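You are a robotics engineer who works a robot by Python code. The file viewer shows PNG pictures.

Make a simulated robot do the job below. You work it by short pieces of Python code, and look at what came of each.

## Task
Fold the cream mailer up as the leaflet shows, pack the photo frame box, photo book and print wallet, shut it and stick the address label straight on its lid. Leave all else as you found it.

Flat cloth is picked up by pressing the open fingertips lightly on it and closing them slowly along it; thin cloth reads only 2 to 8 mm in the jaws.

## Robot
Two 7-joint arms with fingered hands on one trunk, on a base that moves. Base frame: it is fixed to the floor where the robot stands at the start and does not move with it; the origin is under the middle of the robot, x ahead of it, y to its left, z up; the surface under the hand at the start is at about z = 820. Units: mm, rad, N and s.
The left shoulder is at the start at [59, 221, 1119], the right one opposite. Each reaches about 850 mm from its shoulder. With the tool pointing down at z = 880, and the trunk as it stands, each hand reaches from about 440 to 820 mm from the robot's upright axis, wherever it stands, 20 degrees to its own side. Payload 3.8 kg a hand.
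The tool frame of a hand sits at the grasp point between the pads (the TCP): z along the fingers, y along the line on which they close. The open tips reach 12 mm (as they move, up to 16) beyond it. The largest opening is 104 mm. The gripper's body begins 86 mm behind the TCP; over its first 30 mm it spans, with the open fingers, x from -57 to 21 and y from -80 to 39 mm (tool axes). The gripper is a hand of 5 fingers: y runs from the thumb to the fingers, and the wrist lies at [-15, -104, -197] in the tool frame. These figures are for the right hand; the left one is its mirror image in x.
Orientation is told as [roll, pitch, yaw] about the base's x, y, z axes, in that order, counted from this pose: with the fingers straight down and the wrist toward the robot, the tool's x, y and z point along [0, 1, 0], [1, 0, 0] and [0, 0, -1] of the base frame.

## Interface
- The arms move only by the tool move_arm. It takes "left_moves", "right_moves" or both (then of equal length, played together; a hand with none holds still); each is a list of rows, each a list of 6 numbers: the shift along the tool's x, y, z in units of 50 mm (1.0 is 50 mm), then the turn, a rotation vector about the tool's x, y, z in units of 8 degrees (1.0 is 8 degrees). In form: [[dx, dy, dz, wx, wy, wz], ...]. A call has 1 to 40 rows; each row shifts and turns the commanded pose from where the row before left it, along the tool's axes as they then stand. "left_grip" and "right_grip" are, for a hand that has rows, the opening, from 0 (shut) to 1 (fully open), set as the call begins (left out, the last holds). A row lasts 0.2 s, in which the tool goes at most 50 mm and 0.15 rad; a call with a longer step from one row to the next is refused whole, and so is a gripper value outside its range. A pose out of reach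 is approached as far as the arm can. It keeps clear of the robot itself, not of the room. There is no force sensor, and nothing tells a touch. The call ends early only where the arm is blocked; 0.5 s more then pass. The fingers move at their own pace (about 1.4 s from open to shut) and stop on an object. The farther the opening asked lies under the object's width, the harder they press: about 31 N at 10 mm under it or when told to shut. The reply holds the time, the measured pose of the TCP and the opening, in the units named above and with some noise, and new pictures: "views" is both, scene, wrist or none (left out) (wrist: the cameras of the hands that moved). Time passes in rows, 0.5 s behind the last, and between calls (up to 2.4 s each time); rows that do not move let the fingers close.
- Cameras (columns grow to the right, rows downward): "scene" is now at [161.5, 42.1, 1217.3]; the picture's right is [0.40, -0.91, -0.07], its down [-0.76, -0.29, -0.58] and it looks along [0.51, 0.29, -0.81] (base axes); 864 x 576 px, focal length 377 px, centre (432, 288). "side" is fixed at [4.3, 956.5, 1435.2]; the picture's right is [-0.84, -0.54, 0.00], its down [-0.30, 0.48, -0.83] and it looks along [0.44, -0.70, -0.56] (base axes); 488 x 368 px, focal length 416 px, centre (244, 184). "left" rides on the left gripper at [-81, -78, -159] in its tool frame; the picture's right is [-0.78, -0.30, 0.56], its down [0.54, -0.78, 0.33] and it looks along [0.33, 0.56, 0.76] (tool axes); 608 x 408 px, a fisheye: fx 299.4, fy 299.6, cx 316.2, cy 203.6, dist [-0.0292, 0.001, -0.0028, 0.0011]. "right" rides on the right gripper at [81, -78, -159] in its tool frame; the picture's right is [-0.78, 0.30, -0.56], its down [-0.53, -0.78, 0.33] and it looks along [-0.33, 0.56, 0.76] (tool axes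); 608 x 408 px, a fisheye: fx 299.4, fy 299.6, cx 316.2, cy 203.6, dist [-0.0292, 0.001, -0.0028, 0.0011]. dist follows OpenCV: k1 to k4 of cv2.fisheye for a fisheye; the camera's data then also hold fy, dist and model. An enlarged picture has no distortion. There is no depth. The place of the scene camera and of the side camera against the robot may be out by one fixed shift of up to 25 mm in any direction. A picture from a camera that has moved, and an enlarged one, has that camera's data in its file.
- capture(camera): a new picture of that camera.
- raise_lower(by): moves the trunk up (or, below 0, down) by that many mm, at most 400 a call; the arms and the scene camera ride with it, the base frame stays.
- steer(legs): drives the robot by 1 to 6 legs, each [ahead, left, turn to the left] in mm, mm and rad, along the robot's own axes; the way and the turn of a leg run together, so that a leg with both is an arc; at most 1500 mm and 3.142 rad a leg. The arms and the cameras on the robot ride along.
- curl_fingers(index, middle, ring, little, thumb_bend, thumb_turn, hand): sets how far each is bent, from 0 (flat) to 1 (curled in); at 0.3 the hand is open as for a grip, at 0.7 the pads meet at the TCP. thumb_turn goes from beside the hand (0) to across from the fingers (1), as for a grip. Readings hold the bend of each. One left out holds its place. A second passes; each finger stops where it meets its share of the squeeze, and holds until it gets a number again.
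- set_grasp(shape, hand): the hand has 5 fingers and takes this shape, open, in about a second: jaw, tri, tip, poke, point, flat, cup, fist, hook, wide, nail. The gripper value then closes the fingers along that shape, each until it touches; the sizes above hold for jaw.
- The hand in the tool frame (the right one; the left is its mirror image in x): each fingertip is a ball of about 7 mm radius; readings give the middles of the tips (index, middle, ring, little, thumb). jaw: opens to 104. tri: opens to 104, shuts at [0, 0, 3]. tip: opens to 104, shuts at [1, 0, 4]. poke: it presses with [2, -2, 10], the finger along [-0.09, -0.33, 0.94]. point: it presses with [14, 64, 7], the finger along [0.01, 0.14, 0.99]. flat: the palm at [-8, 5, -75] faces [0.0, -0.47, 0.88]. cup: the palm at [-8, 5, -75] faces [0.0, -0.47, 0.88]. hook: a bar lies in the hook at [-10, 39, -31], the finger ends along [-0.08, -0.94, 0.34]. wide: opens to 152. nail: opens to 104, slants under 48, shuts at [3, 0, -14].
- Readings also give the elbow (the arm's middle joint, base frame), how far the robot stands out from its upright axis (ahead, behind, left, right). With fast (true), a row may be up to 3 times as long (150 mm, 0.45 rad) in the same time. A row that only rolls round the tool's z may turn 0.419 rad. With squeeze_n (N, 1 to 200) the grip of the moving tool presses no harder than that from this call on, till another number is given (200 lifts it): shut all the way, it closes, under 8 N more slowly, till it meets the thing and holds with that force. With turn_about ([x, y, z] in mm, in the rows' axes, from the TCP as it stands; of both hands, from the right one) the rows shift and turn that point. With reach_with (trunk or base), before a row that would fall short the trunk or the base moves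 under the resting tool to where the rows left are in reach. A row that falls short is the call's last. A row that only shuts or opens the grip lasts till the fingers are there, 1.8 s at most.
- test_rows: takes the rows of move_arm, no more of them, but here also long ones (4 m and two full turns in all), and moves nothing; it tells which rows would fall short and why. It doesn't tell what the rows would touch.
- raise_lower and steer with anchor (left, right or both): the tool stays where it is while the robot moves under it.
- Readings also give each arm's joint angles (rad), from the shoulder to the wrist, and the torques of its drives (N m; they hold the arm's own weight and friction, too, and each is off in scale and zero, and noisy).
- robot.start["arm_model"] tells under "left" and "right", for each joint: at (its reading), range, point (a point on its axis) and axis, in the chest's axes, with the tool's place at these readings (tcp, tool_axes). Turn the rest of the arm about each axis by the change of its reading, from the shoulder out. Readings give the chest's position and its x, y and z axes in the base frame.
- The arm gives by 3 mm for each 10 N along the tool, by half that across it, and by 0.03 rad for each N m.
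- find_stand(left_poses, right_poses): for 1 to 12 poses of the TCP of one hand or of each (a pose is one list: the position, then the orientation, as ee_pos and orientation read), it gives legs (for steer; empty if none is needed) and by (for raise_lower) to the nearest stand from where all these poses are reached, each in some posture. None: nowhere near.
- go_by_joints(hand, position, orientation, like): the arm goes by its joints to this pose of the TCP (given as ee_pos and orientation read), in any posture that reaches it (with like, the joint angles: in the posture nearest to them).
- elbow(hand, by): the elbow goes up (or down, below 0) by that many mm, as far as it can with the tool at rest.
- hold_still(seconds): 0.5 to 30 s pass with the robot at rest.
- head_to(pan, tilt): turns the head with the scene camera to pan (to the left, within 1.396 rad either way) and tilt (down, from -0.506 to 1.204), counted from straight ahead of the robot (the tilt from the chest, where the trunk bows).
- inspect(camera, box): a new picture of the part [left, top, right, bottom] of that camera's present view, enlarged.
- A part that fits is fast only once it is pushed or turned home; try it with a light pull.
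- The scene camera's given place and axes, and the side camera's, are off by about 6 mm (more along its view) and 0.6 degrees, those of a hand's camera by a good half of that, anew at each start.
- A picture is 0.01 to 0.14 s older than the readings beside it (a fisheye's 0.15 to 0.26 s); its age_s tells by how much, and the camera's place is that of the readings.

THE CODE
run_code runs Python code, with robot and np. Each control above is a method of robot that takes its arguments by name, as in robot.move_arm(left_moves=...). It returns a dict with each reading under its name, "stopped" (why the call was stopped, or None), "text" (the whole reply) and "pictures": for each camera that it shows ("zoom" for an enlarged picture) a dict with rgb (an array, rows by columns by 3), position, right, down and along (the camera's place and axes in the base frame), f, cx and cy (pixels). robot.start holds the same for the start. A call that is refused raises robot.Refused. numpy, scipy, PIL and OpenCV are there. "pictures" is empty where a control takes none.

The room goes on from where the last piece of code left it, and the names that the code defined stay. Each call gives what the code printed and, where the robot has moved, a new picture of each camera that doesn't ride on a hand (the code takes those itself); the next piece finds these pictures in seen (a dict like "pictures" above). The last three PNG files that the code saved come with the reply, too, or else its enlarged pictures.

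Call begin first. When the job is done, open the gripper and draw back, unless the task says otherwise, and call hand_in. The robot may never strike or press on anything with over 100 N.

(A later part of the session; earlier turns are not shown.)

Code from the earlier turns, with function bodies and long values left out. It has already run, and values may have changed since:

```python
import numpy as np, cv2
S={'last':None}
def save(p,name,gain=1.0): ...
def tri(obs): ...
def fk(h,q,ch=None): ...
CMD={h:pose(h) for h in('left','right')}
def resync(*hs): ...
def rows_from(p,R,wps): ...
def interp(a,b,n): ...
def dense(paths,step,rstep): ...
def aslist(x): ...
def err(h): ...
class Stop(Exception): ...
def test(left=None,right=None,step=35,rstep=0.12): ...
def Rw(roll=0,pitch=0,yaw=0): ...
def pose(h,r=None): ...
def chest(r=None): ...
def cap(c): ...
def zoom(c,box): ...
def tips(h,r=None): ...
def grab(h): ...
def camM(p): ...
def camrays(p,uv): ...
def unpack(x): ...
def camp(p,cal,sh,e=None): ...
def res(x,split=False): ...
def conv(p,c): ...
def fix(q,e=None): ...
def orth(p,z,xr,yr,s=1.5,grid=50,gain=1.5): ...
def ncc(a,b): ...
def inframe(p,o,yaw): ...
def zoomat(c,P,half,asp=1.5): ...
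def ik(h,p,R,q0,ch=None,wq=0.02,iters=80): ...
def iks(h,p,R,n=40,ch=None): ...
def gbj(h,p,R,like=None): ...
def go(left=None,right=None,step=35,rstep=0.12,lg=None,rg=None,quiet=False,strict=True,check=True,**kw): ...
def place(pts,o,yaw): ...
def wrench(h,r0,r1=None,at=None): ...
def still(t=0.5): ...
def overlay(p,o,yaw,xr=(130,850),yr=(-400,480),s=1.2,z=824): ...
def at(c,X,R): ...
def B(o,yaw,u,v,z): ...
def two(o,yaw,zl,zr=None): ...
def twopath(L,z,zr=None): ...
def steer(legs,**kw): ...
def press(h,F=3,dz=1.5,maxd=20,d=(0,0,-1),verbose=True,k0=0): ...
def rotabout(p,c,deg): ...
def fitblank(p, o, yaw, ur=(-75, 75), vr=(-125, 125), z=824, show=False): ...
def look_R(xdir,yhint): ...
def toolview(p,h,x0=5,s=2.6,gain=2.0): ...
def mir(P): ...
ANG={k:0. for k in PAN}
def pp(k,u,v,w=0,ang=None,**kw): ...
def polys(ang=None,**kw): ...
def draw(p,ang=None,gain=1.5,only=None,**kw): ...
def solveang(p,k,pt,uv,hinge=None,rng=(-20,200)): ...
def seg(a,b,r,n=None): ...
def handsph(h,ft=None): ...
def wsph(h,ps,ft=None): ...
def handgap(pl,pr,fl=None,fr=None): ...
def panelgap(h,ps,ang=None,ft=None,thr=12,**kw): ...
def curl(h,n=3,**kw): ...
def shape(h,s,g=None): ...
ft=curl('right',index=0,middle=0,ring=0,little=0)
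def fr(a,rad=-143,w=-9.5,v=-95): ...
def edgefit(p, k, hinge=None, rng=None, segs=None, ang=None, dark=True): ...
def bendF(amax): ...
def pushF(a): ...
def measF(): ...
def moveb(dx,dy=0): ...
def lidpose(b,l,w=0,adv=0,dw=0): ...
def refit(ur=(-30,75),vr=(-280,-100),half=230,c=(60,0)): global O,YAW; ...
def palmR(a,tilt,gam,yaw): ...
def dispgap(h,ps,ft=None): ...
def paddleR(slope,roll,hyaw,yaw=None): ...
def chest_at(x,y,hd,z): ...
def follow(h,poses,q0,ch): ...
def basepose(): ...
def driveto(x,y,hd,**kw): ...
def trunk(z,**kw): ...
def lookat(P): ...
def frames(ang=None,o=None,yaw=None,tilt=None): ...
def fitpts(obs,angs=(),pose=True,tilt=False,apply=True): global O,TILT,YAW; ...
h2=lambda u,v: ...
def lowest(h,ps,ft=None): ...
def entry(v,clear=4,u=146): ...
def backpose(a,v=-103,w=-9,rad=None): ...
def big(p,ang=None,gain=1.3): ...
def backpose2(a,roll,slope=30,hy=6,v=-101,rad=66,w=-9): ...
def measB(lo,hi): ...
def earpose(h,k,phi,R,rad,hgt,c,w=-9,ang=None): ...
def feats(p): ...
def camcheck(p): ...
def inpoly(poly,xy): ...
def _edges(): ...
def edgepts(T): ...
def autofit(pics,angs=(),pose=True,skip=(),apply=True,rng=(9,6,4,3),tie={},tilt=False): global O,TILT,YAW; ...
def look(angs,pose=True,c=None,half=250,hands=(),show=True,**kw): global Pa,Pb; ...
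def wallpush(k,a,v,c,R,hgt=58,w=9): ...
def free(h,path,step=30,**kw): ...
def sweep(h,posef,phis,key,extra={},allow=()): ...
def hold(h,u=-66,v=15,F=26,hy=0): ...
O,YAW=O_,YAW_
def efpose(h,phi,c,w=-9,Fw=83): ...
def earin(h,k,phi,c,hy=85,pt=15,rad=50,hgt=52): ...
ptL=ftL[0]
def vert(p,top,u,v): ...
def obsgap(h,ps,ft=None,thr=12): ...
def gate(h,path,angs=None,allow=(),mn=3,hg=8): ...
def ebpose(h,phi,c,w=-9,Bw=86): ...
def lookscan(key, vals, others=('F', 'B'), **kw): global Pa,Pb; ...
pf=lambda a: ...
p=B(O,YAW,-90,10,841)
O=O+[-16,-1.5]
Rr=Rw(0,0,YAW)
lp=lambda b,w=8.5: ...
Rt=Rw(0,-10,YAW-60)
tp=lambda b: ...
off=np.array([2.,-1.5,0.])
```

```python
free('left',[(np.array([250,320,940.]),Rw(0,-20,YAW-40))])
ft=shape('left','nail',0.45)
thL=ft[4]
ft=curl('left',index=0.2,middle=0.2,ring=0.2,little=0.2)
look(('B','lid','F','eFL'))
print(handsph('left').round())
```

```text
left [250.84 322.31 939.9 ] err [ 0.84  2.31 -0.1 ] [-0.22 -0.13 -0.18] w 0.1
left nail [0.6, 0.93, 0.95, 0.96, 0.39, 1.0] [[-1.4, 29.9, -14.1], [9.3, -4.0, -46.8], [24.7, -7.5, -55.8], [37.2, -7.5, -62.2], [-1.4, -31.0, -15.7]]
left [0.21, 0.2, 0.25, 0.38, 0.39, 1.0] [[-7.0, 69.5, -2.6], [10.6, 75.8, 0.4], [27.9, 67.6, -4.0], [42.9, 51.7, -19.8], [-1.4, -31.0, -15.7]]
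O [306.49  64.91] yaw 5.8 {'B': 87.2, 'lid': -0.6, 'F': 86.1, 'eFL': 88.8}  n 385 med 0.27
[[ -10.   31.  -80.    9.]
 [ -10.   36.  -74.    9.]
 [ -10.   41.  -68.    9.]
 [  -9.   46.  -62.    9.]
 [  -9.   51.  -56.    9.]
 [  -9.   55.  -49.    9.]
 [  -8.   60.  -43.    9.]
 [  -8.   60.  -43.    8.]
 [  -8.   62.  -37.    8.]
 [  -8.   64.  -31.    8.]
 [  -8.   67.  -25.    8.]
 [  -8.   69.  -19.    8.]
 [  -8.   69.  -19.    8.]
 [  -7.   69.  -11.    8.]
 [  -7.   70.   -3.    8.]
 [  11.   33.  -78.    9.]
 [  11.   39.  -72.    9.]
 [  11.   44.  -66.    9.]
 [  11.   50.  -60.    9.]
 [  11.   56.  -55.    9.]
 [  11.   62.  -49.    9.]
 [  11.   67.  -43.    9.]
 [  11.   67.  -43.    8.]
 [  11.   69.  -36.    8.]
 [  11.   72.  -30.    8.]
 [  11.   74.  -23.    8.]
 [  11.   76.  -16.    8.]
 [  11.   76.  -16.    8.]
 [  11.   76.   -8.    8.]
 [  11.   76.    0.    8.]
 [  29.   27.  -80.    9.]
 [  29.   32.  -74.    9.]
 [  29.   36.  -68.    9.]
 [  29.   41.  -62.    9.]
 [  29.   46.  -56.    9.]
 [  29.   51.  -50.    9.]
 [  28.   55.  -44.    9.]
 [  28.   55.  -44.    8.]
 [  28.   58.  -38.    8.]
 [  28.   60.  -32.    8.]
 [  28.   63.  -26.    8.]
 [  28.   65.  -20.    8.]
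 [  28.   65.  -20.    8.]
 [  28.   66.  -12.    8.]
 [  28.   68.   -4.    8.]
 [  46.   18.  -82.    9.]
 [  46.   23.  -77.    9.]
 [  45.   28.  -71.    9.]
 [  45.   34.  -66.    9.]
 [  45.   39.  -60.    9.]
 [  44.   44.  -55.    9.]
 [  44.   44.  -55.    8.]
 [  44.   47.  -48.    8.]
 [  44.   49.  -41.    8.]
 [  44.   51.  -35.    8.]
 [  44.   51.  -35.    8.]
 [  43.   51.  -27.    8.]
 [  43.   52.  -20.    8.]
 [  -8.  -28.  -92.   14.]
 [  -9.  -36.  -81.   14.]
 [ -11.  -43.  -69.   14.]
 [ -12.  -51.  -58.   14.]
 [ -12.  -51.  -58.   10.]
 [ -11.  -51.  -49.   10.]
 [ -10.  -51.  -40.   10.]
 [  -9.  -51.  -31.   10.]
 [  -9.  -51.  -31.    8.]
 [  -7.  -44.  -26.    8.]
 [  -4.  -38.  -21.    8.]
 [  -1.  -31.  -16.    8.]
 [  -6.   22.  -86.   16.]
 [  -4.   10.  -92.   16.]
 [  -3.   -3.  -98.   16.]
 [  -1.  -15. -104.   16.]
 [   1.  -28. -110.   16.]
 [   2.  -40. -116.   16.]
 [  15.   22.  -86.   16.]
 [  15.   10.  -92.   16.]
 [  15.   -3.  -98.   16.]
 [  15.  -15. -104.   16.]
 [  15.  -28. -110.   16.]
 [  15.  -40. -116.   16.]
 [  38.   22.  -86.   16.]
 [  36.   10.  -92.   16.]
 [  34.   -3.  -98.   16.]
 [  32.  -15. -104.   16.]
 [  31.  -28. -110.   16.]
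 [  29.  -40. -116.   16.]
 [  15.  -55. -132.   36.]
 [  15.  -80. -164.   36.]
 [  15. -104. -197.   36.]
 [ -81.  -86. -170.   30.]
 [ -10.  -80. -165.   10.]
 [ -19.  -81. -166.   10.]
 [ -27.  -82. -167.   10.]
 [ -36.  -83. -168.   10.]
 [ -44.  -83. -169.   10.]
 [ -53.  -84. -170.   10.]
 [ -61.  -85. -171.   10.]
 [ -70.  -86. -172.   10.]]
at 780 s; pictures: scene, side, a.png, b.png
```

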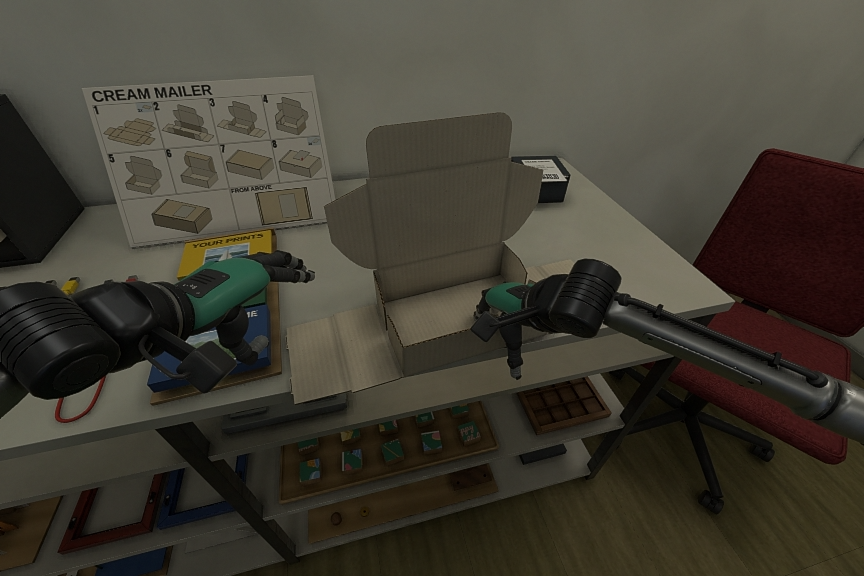

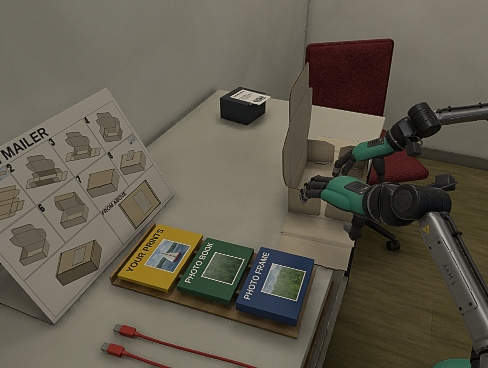

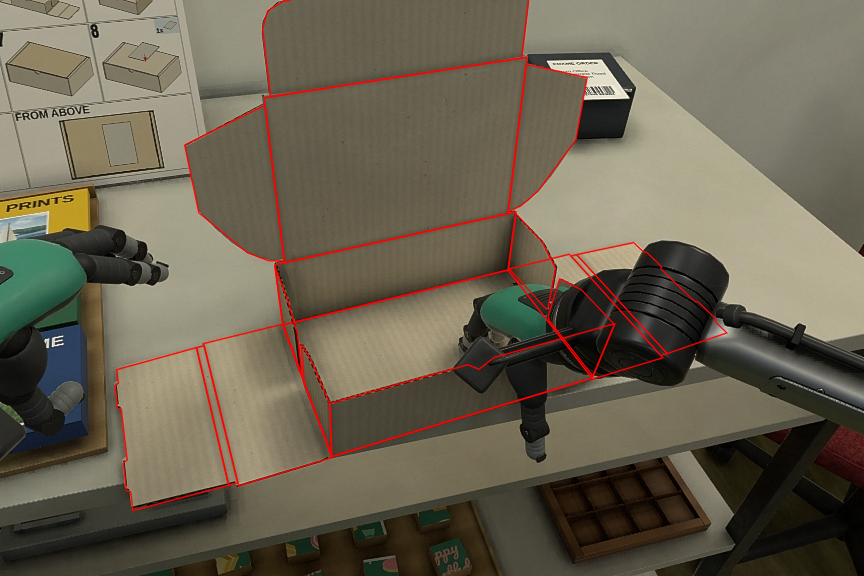

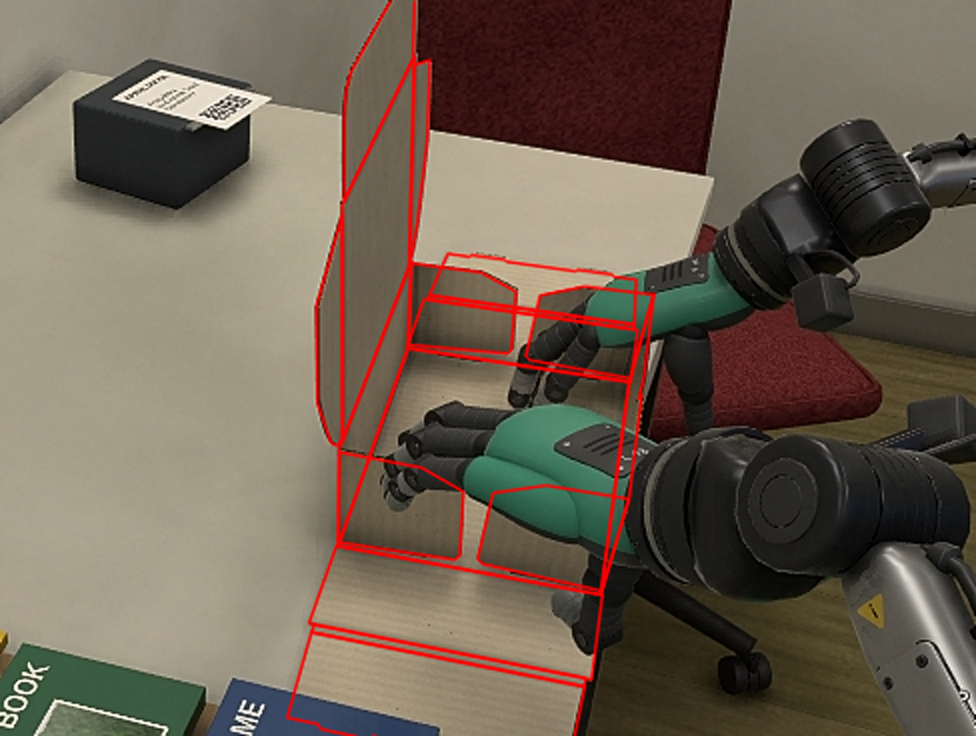

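```python
ft=curl('left',index=0.08,middle=0.08,ring=0.08,little=0.08); thL=ft[4]
def hookpose(h,phi,c,u=None,w=-9.5,v=260,hy=-28,pt=-30,s=0):
    sg=1 if h=='left' else -1; sd='L' if h=='left' else 'R'
    u=np.interp(phi,[0,8,20],[-64,-64,-60]) if u is None else u
    return at(c,pp('i'+sd,u,sg*v,w,{'o'+sd:phi,'s'+sd:s/2,'i'+sd:s/2}),Rw(0,pt,YAW+sg*hy))
for a in(0,10,30,50,70,90):
    P=hookpose('left',a,thL); print(a,P[0].round(),panelgap('left',P,{'oL':a},thr=14),obsgap('left',P,thr=25),round(handgap(P,pose('right'))))
P=hookpose('left',90,thL,s=30); print(panelgap('left',P,{'oL':90,'sL':15,'iL':15},thr=14),round(handgap(P,pose('right'))))
P0=hookpose('left',0,thL,w=-14); Pout=(P0[0]+[-35,5,0],P0[1])
print(test(left=[(Pout[0]+[0,0,60],P0[1]),Pout,P0]+[hookpose('left',a,thL) for a in(0,10,30,50,70,90)]+[P]))
```

```text
left [0.08, 0.08, 0.08, 0.07, 0.39, 1.0] [[-10.1, 87.5, -13.5], [11.6, 95.5, -10.4], [31.5, 89.1, -16.3], [50.3, 72.0, -31.6], [-1.4, -31.0, -15.7]]
0 [249. 305. 815.] {'iL': (-1.7, [-4, -38, -21])} {'frame': 22.1} 158
10 [250. 305. 839.] {'iL': (-1.4, [-4, -38, -21])} {} 150
30 [255. 292. 886.] {'iL': (-0.7, [-4, -38, -21])} {} 130
50 [257. 264. 925.] {'iL': (-0.5, [-1, -31, -16])} {} 106
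70 [261. 224. 952.] {'iL': (-0.5, [-1, -31, -16])} {} 78
90 [266. 177. 963.] {'iL': (-0.5, [-1, -31, -16])} {} 48
{'iL': (-0.5, [-1, -31, -16])} 29
every row is in reach
left fingertips at the last pose, as now bent (base frame): [[304.0, 166.0, 1017.0], [317.0, 184.0, 1018.0], [313.0, 205.0, 1020.0], [296.0, 229.0, 1024.0], [205.0, 196.0, 959.0]]
at 782 s; pictures: scene, side
```

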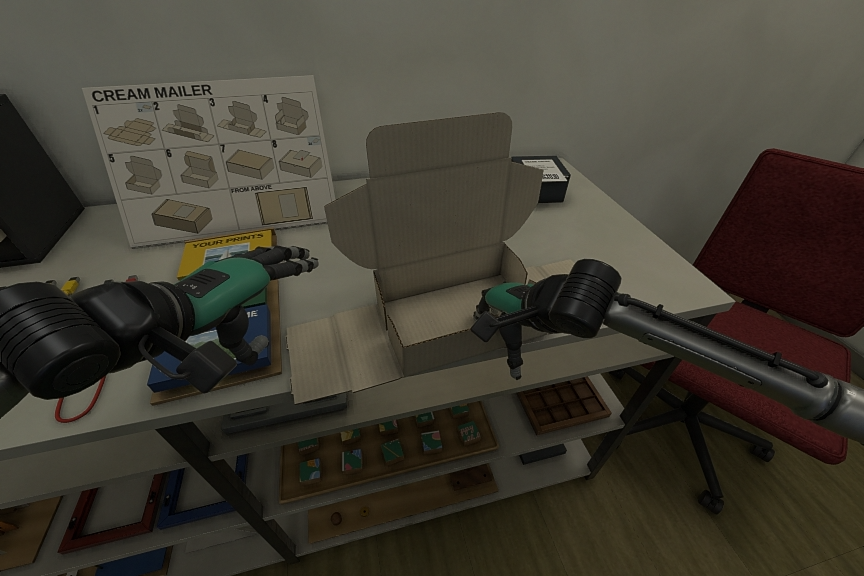

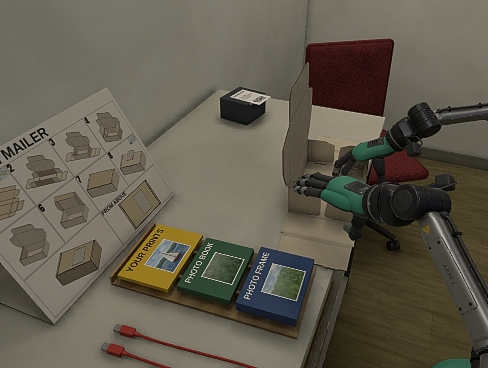

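```python
free('left',[(Pout[0]+[10,0,90],P0[1]),(Pout[0]+[0,0,40],P0[1]),Pout])
free('left',[P0],step=8,mn=1)
print(tips('left')[4])
z=zoomat('side',tips('left')[4],70); save(draw(z),'c.png')
z=zoomat('left',tips('left')[4],60); save(draw(z),'b.png')
```

```text
left [212.61 310.61 811.2 ] err [-1.52  0.33  0.8 ] [-0.19 -0.2  -0.39] w 103.5
left [247.71 306.41 810.9 ] err [-1.42  1.13  0.5 ] [-0.3  -0.09 -0.07] w 104.0
[215.07 318.25 808.88]
at 786 s; pictures: scene, side, c.png, b.png
```

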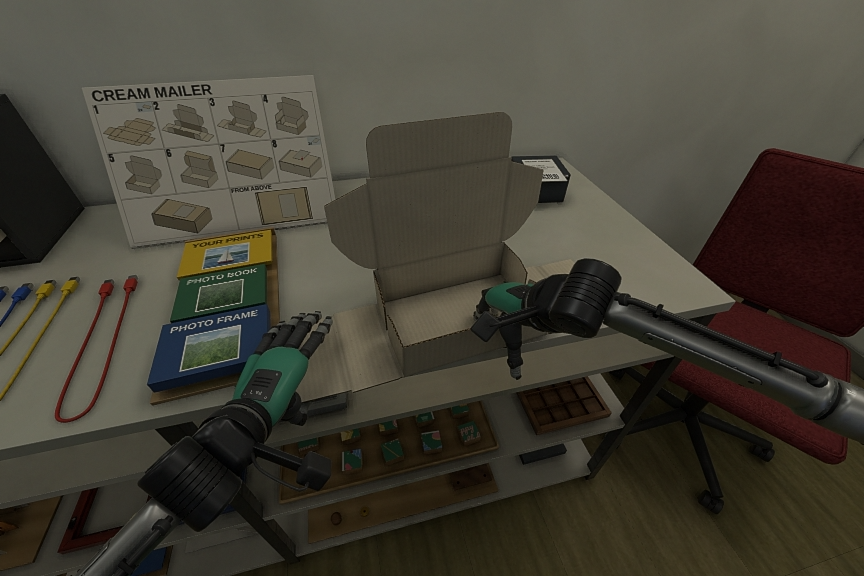

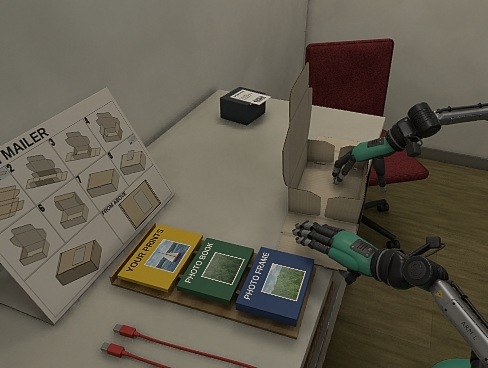

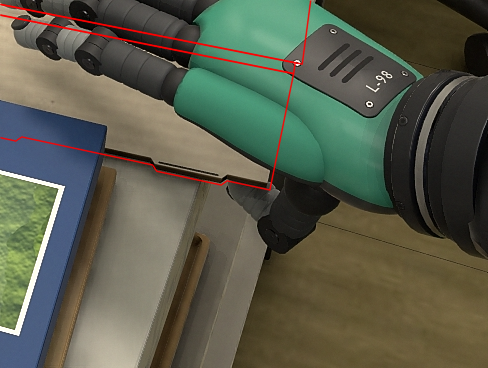

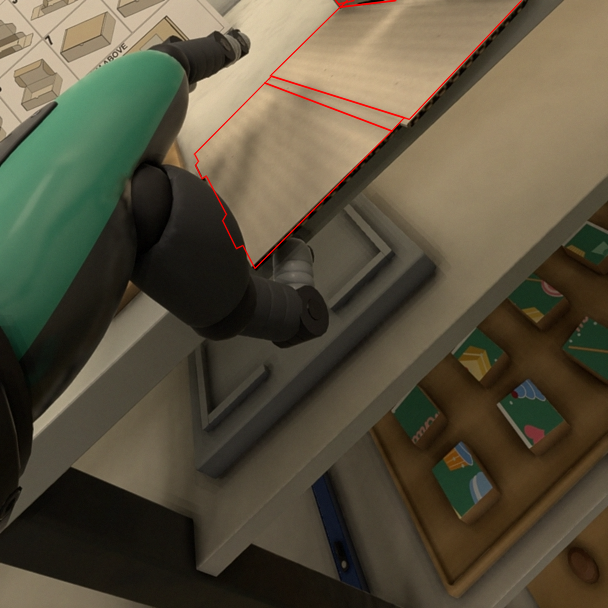

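```python
pf=lambda a:hookpose('left',a,thL,v=257)
sweep('left',pf,[0,4,8,14,20,30,40],'oL',allow=('iL','sL'))
ANG['oL']=38
look(('oL','iL'),tie={'sL':'iL'})
print(S['last']['left_fingertips'][4])
```

```text
oL 40 F [-6.34  4.03  1.39] [-10.2, 87.1, -14.0]
O [306.34  65.13] yaw 5.9 {'oL': 32.9, 'iL': 7.2, 'sL': 7.2}  n 359 med 0.3
[-1.4, -31.0, -15.7]
at 790 s; pictures: scene, side, a.png, b.png
```

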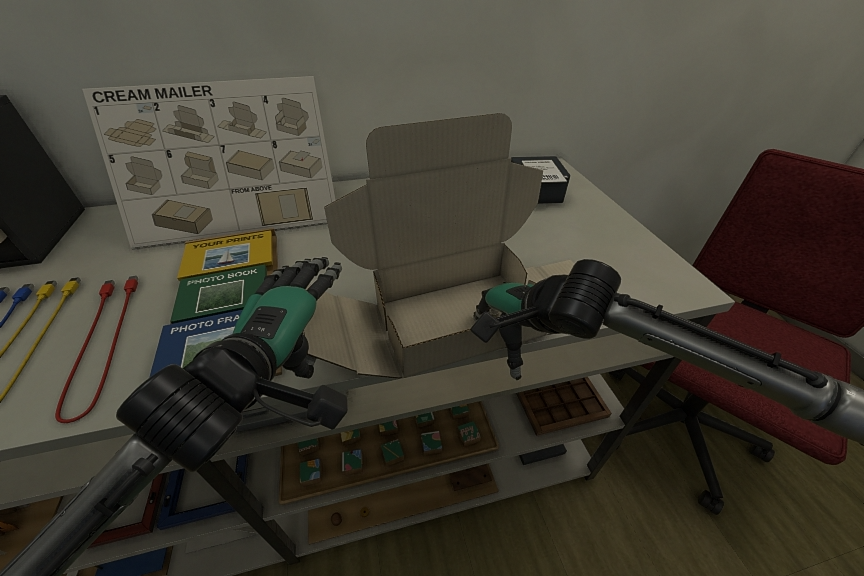

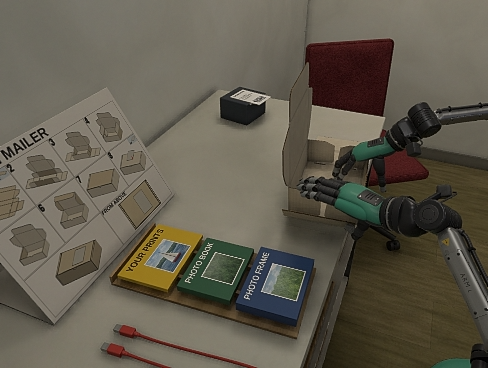

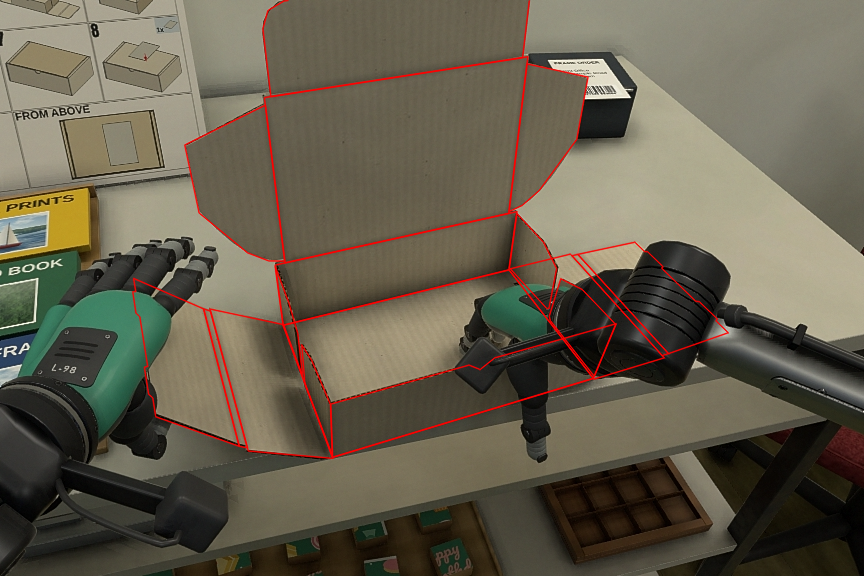

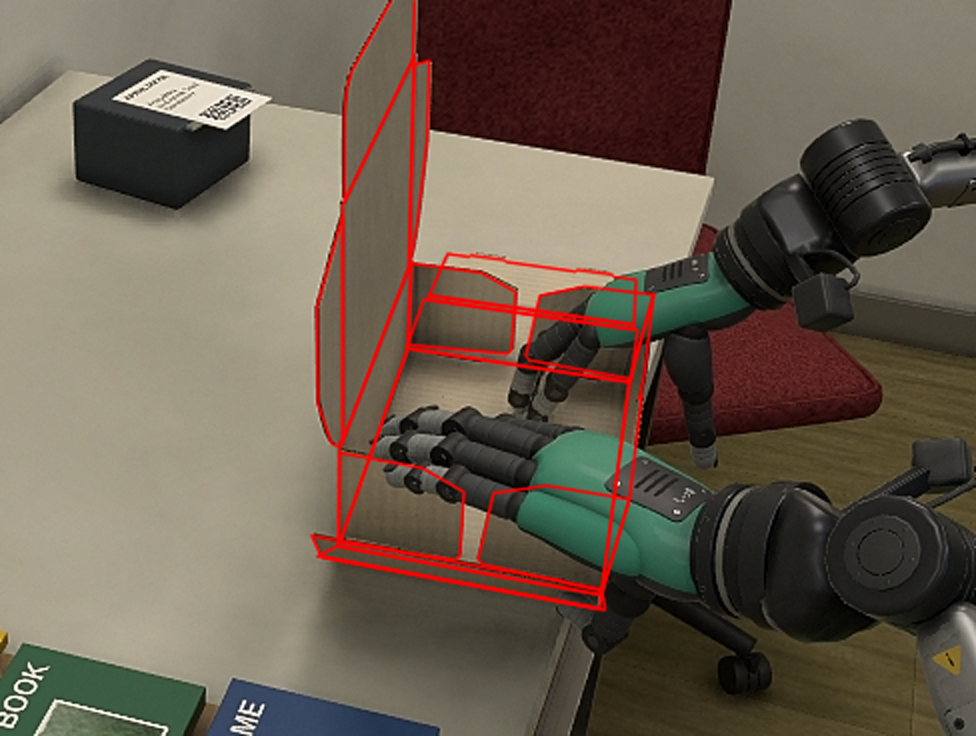

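```python
def hsweep(h,c,seq,**kw):
    sd='L' if h=='left' else 'R'
    path=[hookpose(h,a,c,s=s,**kw) for a,s in seq]
    gate(h,path,[{'o'+sd:a,'s'+sd:s/2,'i'+sd:s/2} for a,s in seq],allow=('i'+sd,),hg=5)
    go(**{h:path},step=7,quiet=True); ANG.update({'o'+sd:seq[-1][0],'s'+sd:seq[-1][1]/2,'i'+sd:seq[-1][1]/2})
hsweep('left',thL,[(40,16),(50,19),(60,22),(68,25)],v=256)
look(('oL','iL'),tie={'sL':'iL'},show=False)
hsweep('left',thL,[(76,28),(84,31)],v=256)
look(('oL','iL','B','F'),tie={'sL':'iL'})
```

```text
O [306.26  65.2 ] yaw 5.9 {'oL': 70.4, 'iL': 7.2, 'sL': 7.2}  n 251 med 0.27
O [305.43  65.34] yaw 5.9 {'oL': 87.6, 'iL': 7.4, 'B': 86.9, 'F': 85.3, 'sL': 7.4}  n 288 med 0.27
at 797 s; pictures: scene, side, a.png, b.png
```

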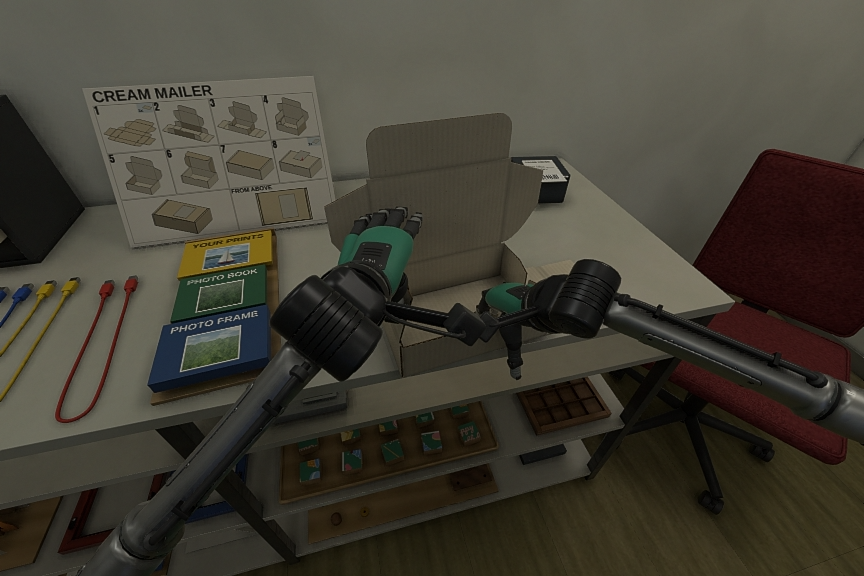

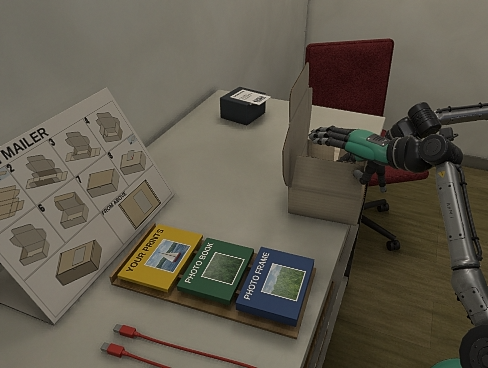

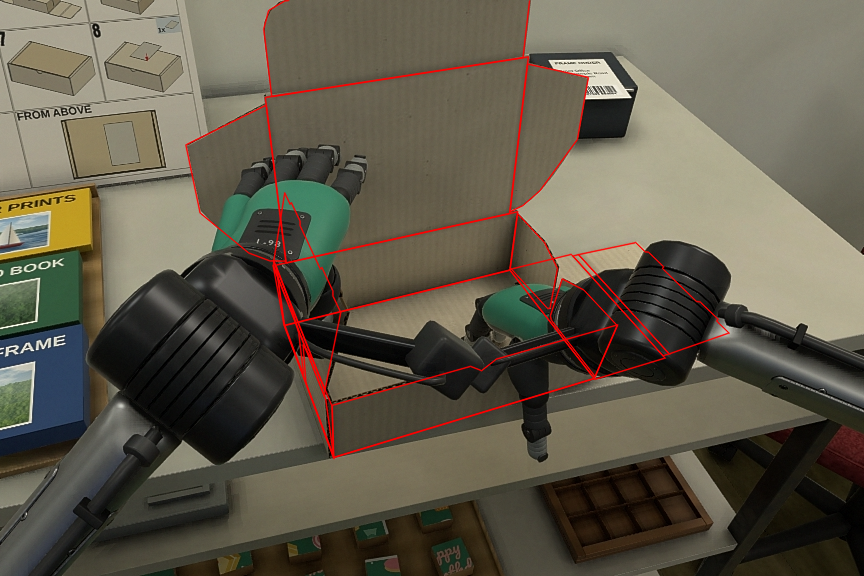

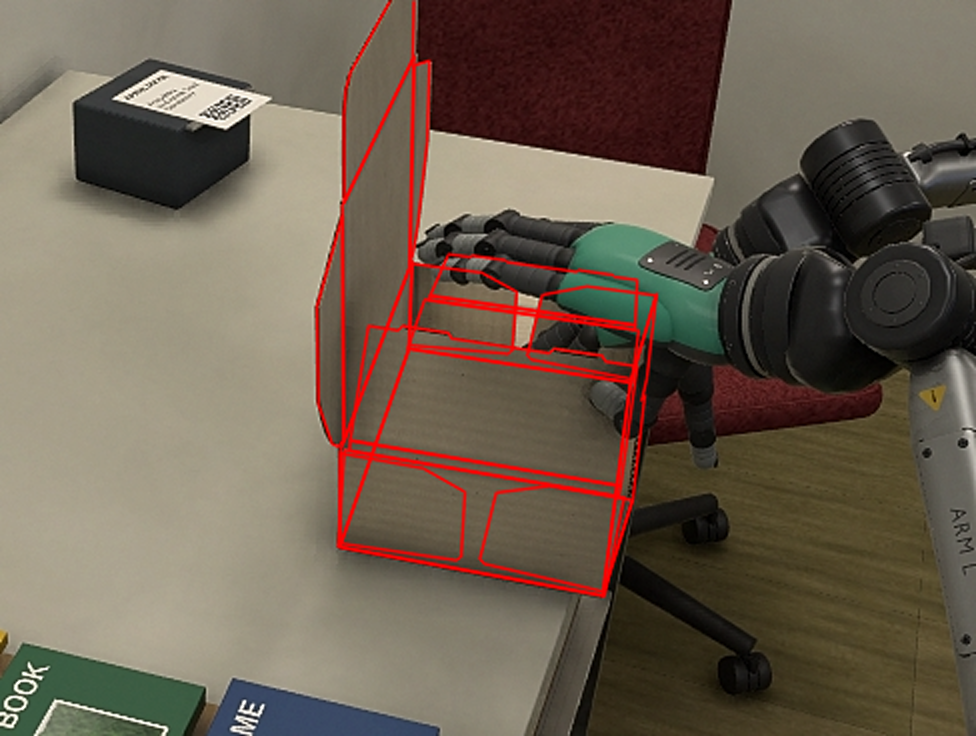

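```python
hsweep('left',thL,[(89,24),(90,36)],v=256,hy=-40)
look(('oL','iL'),tie={'sL':'iL'},show=False)
hsweep('left',thL,[(88,22),(80,16),(70,12),(58,10),(48,8)],v=256,hy=-35)
p,R=CMD['left']; go(left=[(p+[-15,25,-5],R),(p+[0,70,10],Rw(0,-30,YAW-50))],step=12)
ANG.update(oL=60,sL=6,iL=6)
look(('oL','iL','B','F'),tie={'sL':'iL'},rng=(14,9,6,4,3))
```

```text
O [305.42  65.36] yaw 5.9 {'oL': 87.3, 'iL': 23.3, 'sL': 23.3}  n 303 med 0.29
left [254.7  328.24 936.2 ] err [-0.15  2.81  1.92] [-0.14 -0.22 -0.1 ] w 103.8
O [305.64  64.74] yaw 5.9 {'oL': 60.6, 'iL': 4.1, 'B': 86.9, 'F': 86.6, 'sL': 4.1}  n 388 med 0.28
at 805 s; pictures: scene, side, a.png, b.png
```

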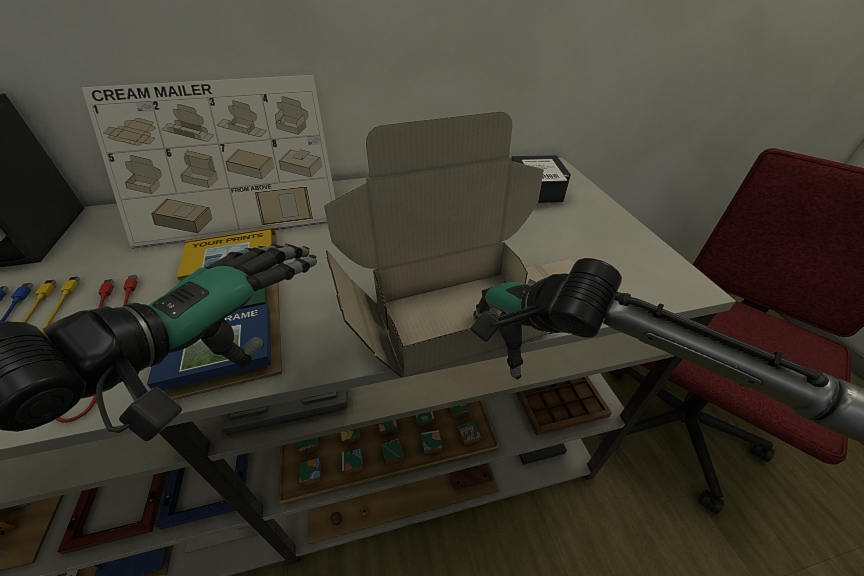

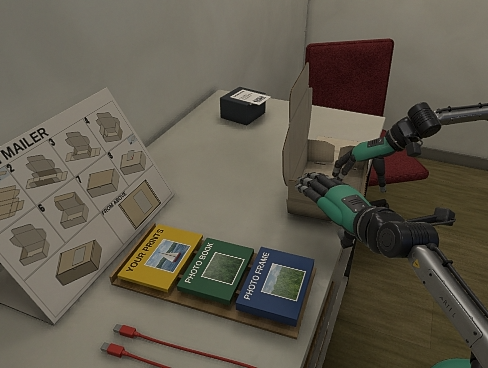

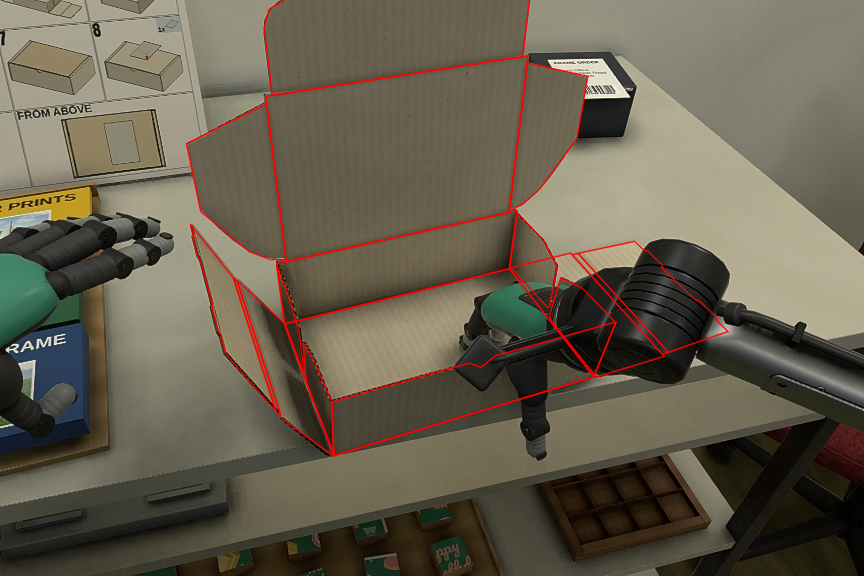

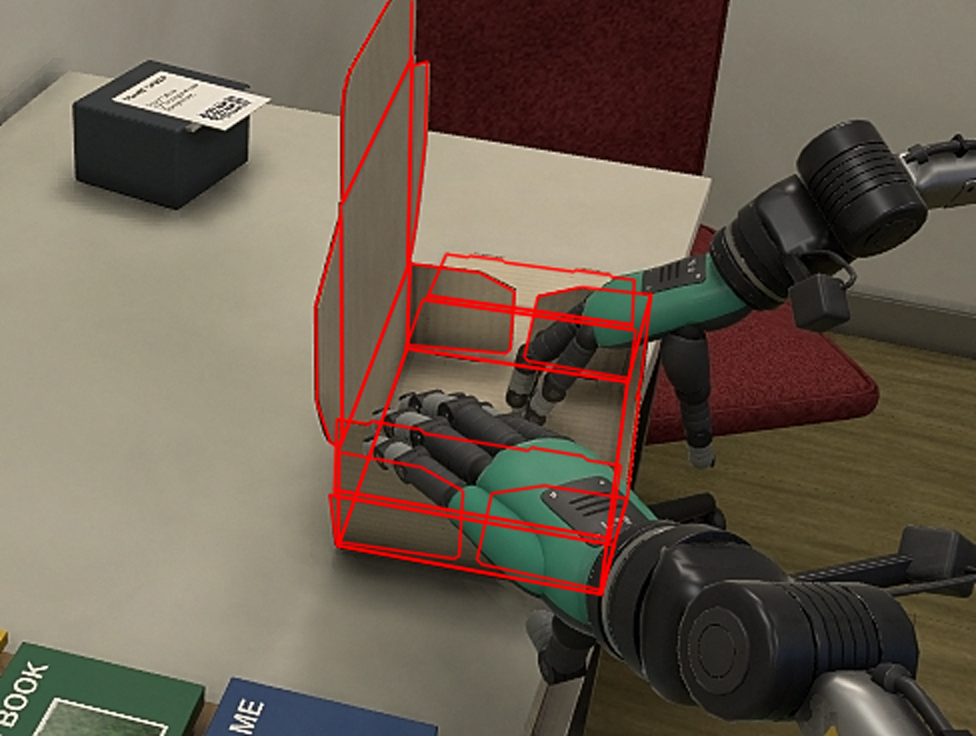

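```python
free('left',[(np.array([265,360,950.]),Rw(0,-30,YAW-65))])
shape('left','jaw',1.0)
JT={1.0:np.array(S['last']['left_fingertips'])}
for g in(0.8,0.6,0.45,0.3,0.15,0.05):
    go(left=[CMD['left']]*3,lg=g,quiet=True); r=still(0.5); JT[g]=np.array(r['left_fingertips']); print(g,r['left_width'],r['left_fingertips'])
go(left=[CMD['left']]*5,lg=0.65,quiet=True)
GS=sorted(JT)
def jawft(h,g):
    A=np.array([JT[k] for k in GS]); f=np.array([[np.interp(g,GS,A[:,i,j]) for j in range(3)] for i in range(5)])
    if h=='right': f[:,0]*=-1
    return f
```

```text
left [264.12 360.61 951.7 ] err [-0.88  0.61  1.7 ] [-0.41 -0.25 -0.04] w 103.8
left jaw [0.31, 0.3, 0.3, 0.33, 0.29, 0.97] [[-6.8, 58.5, 3.3], [10.5, 59.6, 4.5], [26.6, 59.3, 0.1], [42.5, 54.5, -18.8], [-1.0, -58.8, 2.1]]
0.8 82.6 [[-6.9, 47.7, 3.5], [11.1, 48.6, 4.4], [27.8, 49.6, 0.3], [42.9, 50.5, -15.2], [-0.3, -50.7, 3.5]]
0.6 61.9 [[-5.6, 38.2, 4.4], [10.8, 38.1, 3.6], [27.3, 39.4, 0.0], [43.0, 41.7, -11.4], [0.1, -38.8, 3.2]]
0.45 47.6 [[-5.6, 30.0, 3.3], [11.7, 31.1, 4.0], [27.4, 32.0, 0.0], [43.1, 32.6, -11.7], [-0.2, -30.9, 3.3]]
0.3 30.4 [[-5.3, 22.6, 5.1], [10.7, 23.1, 3.8], [26.8, 23.4, -0.8], [42.9, 24.9, -12.5], [-0.6, -22.4, 3.2]]
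0.15 15.8 [[-6.0, 14.3, 4.5], [11.3, 13.9, 3.8], [28.0, 16.1, -0.3], [42.2, 16.6, -11.7], [-0.5, -16.0, 3.3]]
0.05 5.8 [[-6.6, 10.0, 3.9], [10.3, 9.3, 4.6], [28.9, 11.3, 0.1], [43.9, 11.8, -11.7], [-0.3, -11.4, 2.7]]
at 822 s; pictures: scene, side
```

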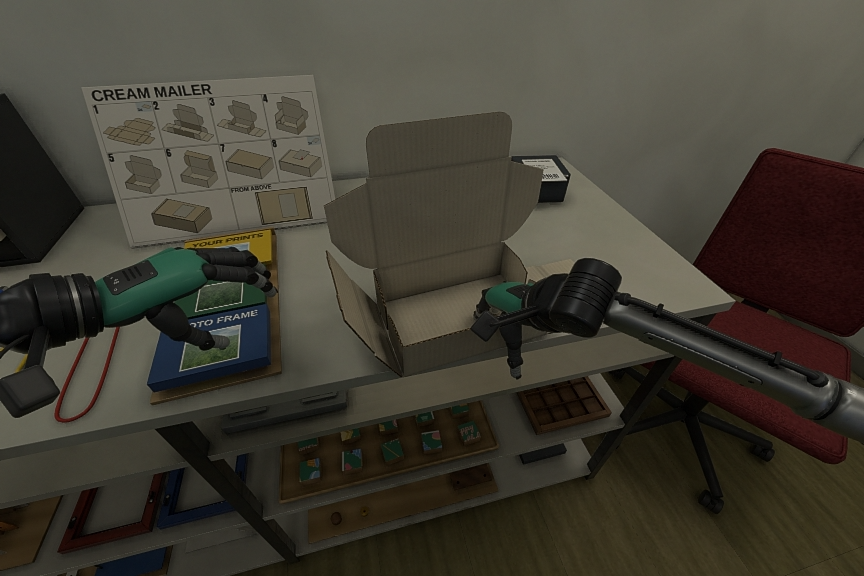

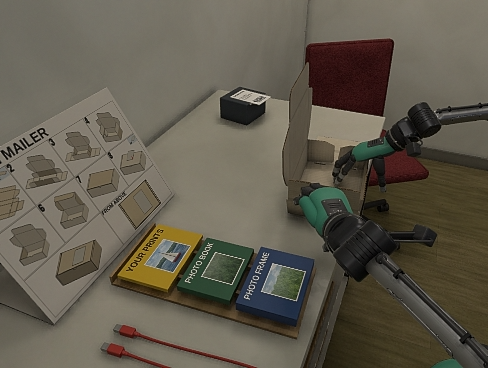

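```python
def rollpose(h,o,s,pt,g=None,r=55,w=-8.7,u=0,tv=131.3):
    sg=1 if h=='left' else -1; sd='L' if h=='left' else 'R'
    an={'o'+sd:o,'s'+sd:s/2,'i'+sd:s/2}
    X=pp('i'+sd,u,sg*(203+r),w,an); R=Rw(0,pt,YAW-sg*90)
    if g is None:
        vf=sg*place(X[:2]-O,(0,0),-YAW)[1]; g=float(np.clip(((tv-vf)/np.cos(np.radians(pt))-15)/104,0,1))
    f=jawft(h,g); c=(f[0]+f[1])/2
    return at(c,X,R),g,an
SEQ1=[(52,8,-50),(60,8,-50),(70,12,-48),(80,14,-45),(88,16,-42),(88,35,-38),(88,55,-32),(88,75,-26),(88,92,-20)]
SEQ2=[(88,105,-12),(88,120,-5),(88,135,0),(88,150,0),(88,165,0),(88,178,0)]
PL=[]
for q in SEQ1+SEQ2:
    P,g,an=rollpose('left',*q,g=0.68 if q in SEQ1 else None); PL.append(P); f=jawft('left',g)
    print(q,round(g,2),P[0].round(),panelgap('left',P,an,f,thr=10),obsgap('left',P,f,thr=15),round(handgap(P,pose('right'),f)))
r=S['last']
for x in(-230,-200,-170):
  for y in(150,210,270):
    for hd in(-25,-15,-5):
      for z in(1165,1215):
        ch=chest_at(x,y,hd,z)
        a=follow('left',PL,r['left_joint angles'],ch); b=follow('right',[pose('right')],r['right_joint angles'],ch)
        if all(k[0] for k in a+b) and min(k[1] for k in a+b)>0.12: print(x,y,hd,z,round(min(k[1] for k in a),2),round(min(k[1] for k in b),2))
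```

```text
(52, 8, -50) 0.68 [279. 300. 901.] {'iL': (-7.3, [11, 54, -9])} {'frame': 11.6} 195
(60, 8, -50) 0.68 [281. 284. 912.] {'iL': (-4.9, [11, 54, -9])} {} 182
(70, 12, -48) 0.68 [283. 259. 924.] {'iL': (-1.3, [11, 54, -9])} {} 163
(80, 14, -45) 0.68 [286. 235. 932.] {'iL': (-0.4, [11, 42, 4])} {} 148
(88, 16, -42) 0.68 [288. 216. 935.] {'iL': (-0.3, [11, 42, 4])} {} 134
(88, 35, -38) 0.68 [289. 199. 932.] {'iL': (-0.3, [-6, 42, 4])} {} 115
(88, 55, -32) 0.68 [291. 184. 925.] {'iL': (-0.3, [-6, 42, 4])} {} 97
(88, 75, -26) 0.68 [292. 173. 913.] {'iL': (-0.4, [-6, 42, 4])} {} 83
(88, 92, -20) 0.68 [292. 169. 901.] {'iL': (-0.4, [-6, 42, 4])} {} 76
(88, 105, -12) 0.53 [293. 161. 895.] {'eFL': (0.3, [0, -35, 3]), 'eBL': (4.8, [0, -35, 3]), 'oL': (-2.1, [0, -35, 3]), 'sL': (3.6, [-2, -38, -3]), 'iL': (-0.4, [-6, 34, 4])} {} 70
(88, 120, -5) 0.5 [293. 162. 884.] {'eFL': (-0.1, [0, -33, 3]), 'eBL': (4.3, [0, -33, 3]), 'oL': (-2.0, [0, -33, 3]), 'sL': (5.7, [-5, -41, -16]), 'iL': (-0.4, [-6, 32, 4])} {} 68
(88, 135, 0) 0.43 [292. 165. 873.] {'eFL': (-0.5, [0, -30, 3]), 'eBL': (4.1, [0, -30, 3]), 'oL': (-1.8, [0, -30, 3]), 'sL': (4.7, [-6, -39, -24]), 'iL': (-0.5, [-6, 29, 3])} {} 66
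(88, 150, 0) 0.35 [292. 169. 862.] {'eFL': (-1.2, [0, -25, 3]), 'eBL': (3.4, [0, -25, 3]), 'oL': (-1.7, [0, -25, 3]), 'sL': (6.7, [-6, -36, -32]), 'iL': (-0.8, [-5, 25, 5])} {} 70
(88, 165, 0) 0.23 [292. 175. 853.] {'eFL': (-1.3, [-1, -19, 3]), 'eBL': (3.1, [-1, -19, 3]), 'oL': (-1.4, [-1, -19, 3]), 'sL': (6.0, [-8, -34, -48]), 'iL': (-0.5, [-6, 19, 5])} {} 78
(88, 178, 0) 0.12 [291. 181. 848.] {'eFL': (-0.7, [0, -14, 3]), 'eBL': (3.1, [0, -14, 3]), 'oL': (-0.5, [0, -14, 3]), 'sL': (8.7, [-7, -31, -48]), 'iL': (-0.5, [11, 12, 4])} {} 88
-230 150 -15 1165 0.2 0.56
-230 150 -15 1215 0.29 0.7
-230 150 -5 1165 0.42 0.42
-230 150 -5 1215 0.46 0.55
-230 210 -15 1165 0.32 0.54
-230 210 -15 1215 0.38 0.67
-230 210 -5 1165 0.5 0.39
-230 210 -5 1215 0.52 0.53
-230 270 -25 1165 0.17 0.71
-230 270 -25 1215 0.28 0.85
-230 270 -15 1165 0.43 0.55
-230 270 -15 1215 0.47 0.68
-230 270 -5 1165 0.6 0.4
-230 270 -5 1215 0.59 0.54
-200 150 -25 1165 0.15 0.6
-200 150 -15 1215 0.22 0.58
-200 150 -5 1165 0.38 0.31
-200 150 -5 1215 0.43 0.45
-200 210 -25 1165 0.13 0.57
-200 210 -15 1165 0.26 0.42
-200 210 -15 1215 0.34 0.56
-200 210 -5 1165 0.47 0.28
-200 210 -5 1215 0.5 0.42
-200 270 -25 1165 0.13 0.58
-200 270 -25 1215 0.23 0.72
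-200 270 -15 1165 0.4 0.43
-200 270 -15 1215 0.45 0.57
-200 270 -5 1165 0.58 0.29
-200 270 -5 1215 0.58 0.43
-170 150 -25 1165 0.23 0.48
-170 150 -25 1215 0.12 0.61
-170 150 -15 1215 0.14 0.48
-170 150 -5 1165 0.33 0.21
-170 150 -5 1215 0.39 0.35
-170 210 -25 1215 0.16 0.59
-170 210 -15 1165 0.17 0.31
-170 210 -15 1215 0.29 0.45
-170 210 -5 1165 0.43 0.18
-170 210 -5 1215 0.47 0.32
-170 270 -25 1165 0.15 0.47
-170 270 -25 1215 0.2 0.6
-170 270 -15 1165 0.36 0.32
-170 270 -15 1215 0.42 0.46
-170 270 -5 1165 0.55 0.19
-170 270 -5 1215 0.56 0.33
at 822 s; pictures: none, as the robot has not moved
```

```python
p,R=CMD['right']; pr=pose('right')[0]
go(right=(pr+[0,0,12],R),step=6)
driveto(-225,258,-8,anchor='right')
print(pose('right')[0],pose('left')[0])
Rr=Rw(0,0,YAW); go(right=(B(O,YAW,-75,-35,840),Rr),step=6)
press('right',22,dz=2.5,maxd=22,verbose=False); print(tips('right')[:3])
lookat(B(O,YAW,0,70,870))
look(('oL','iL','B','F'),tie={'sL':'iL'},show=False)
go(left=[CMD['left']]*2,lg=0.68,quiet=True)
P,g,an=rollpose('left',60,8,-58,g=0.68,w=-22)
free('left',[(P[0]+[0,35,25],P[1]),P])
look(('oL','iL'),tie={'sL':'iL'})
```

```text
right [235.88  25.87 842.9 ] err [-0.77  1.45 -1.1 ] [-0.16 -0.13  0.09] w 103.0
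base [-230.38  256.78] -7.563042895726867 None
[234.41  25.   844.  ] [299.59 366.3  950.9 ]
right [236.76  22.16 840.2 ] err [ 2.11 -0.04  0.2 ] [-0.17 -0.02  0.04] w 103.0
[[291.69  35.37 830.09]
 [295.21  18.75 830.18]
 [299.02   2.88 833.69]]
O [305.2   64.84] yaw 6.0 {'oL': 60.9, 'iL': 3.6, 'B': 86.8, 'F': 86.8, 'sL': 3.6}  n 384 med 0.32
left [277.58 292.45 903.8 ] err [-1.53  0.82  0.94] [-0.19 -0.26  0.03] w 70.6
O [305.42  64.87] yaw 6.0 {'oL': 60.9, 'iL': 3.7, 'sL': 3.7}  n 407 med 0.33
at 834 s; pictures: scene, side, a.png, b.png
```

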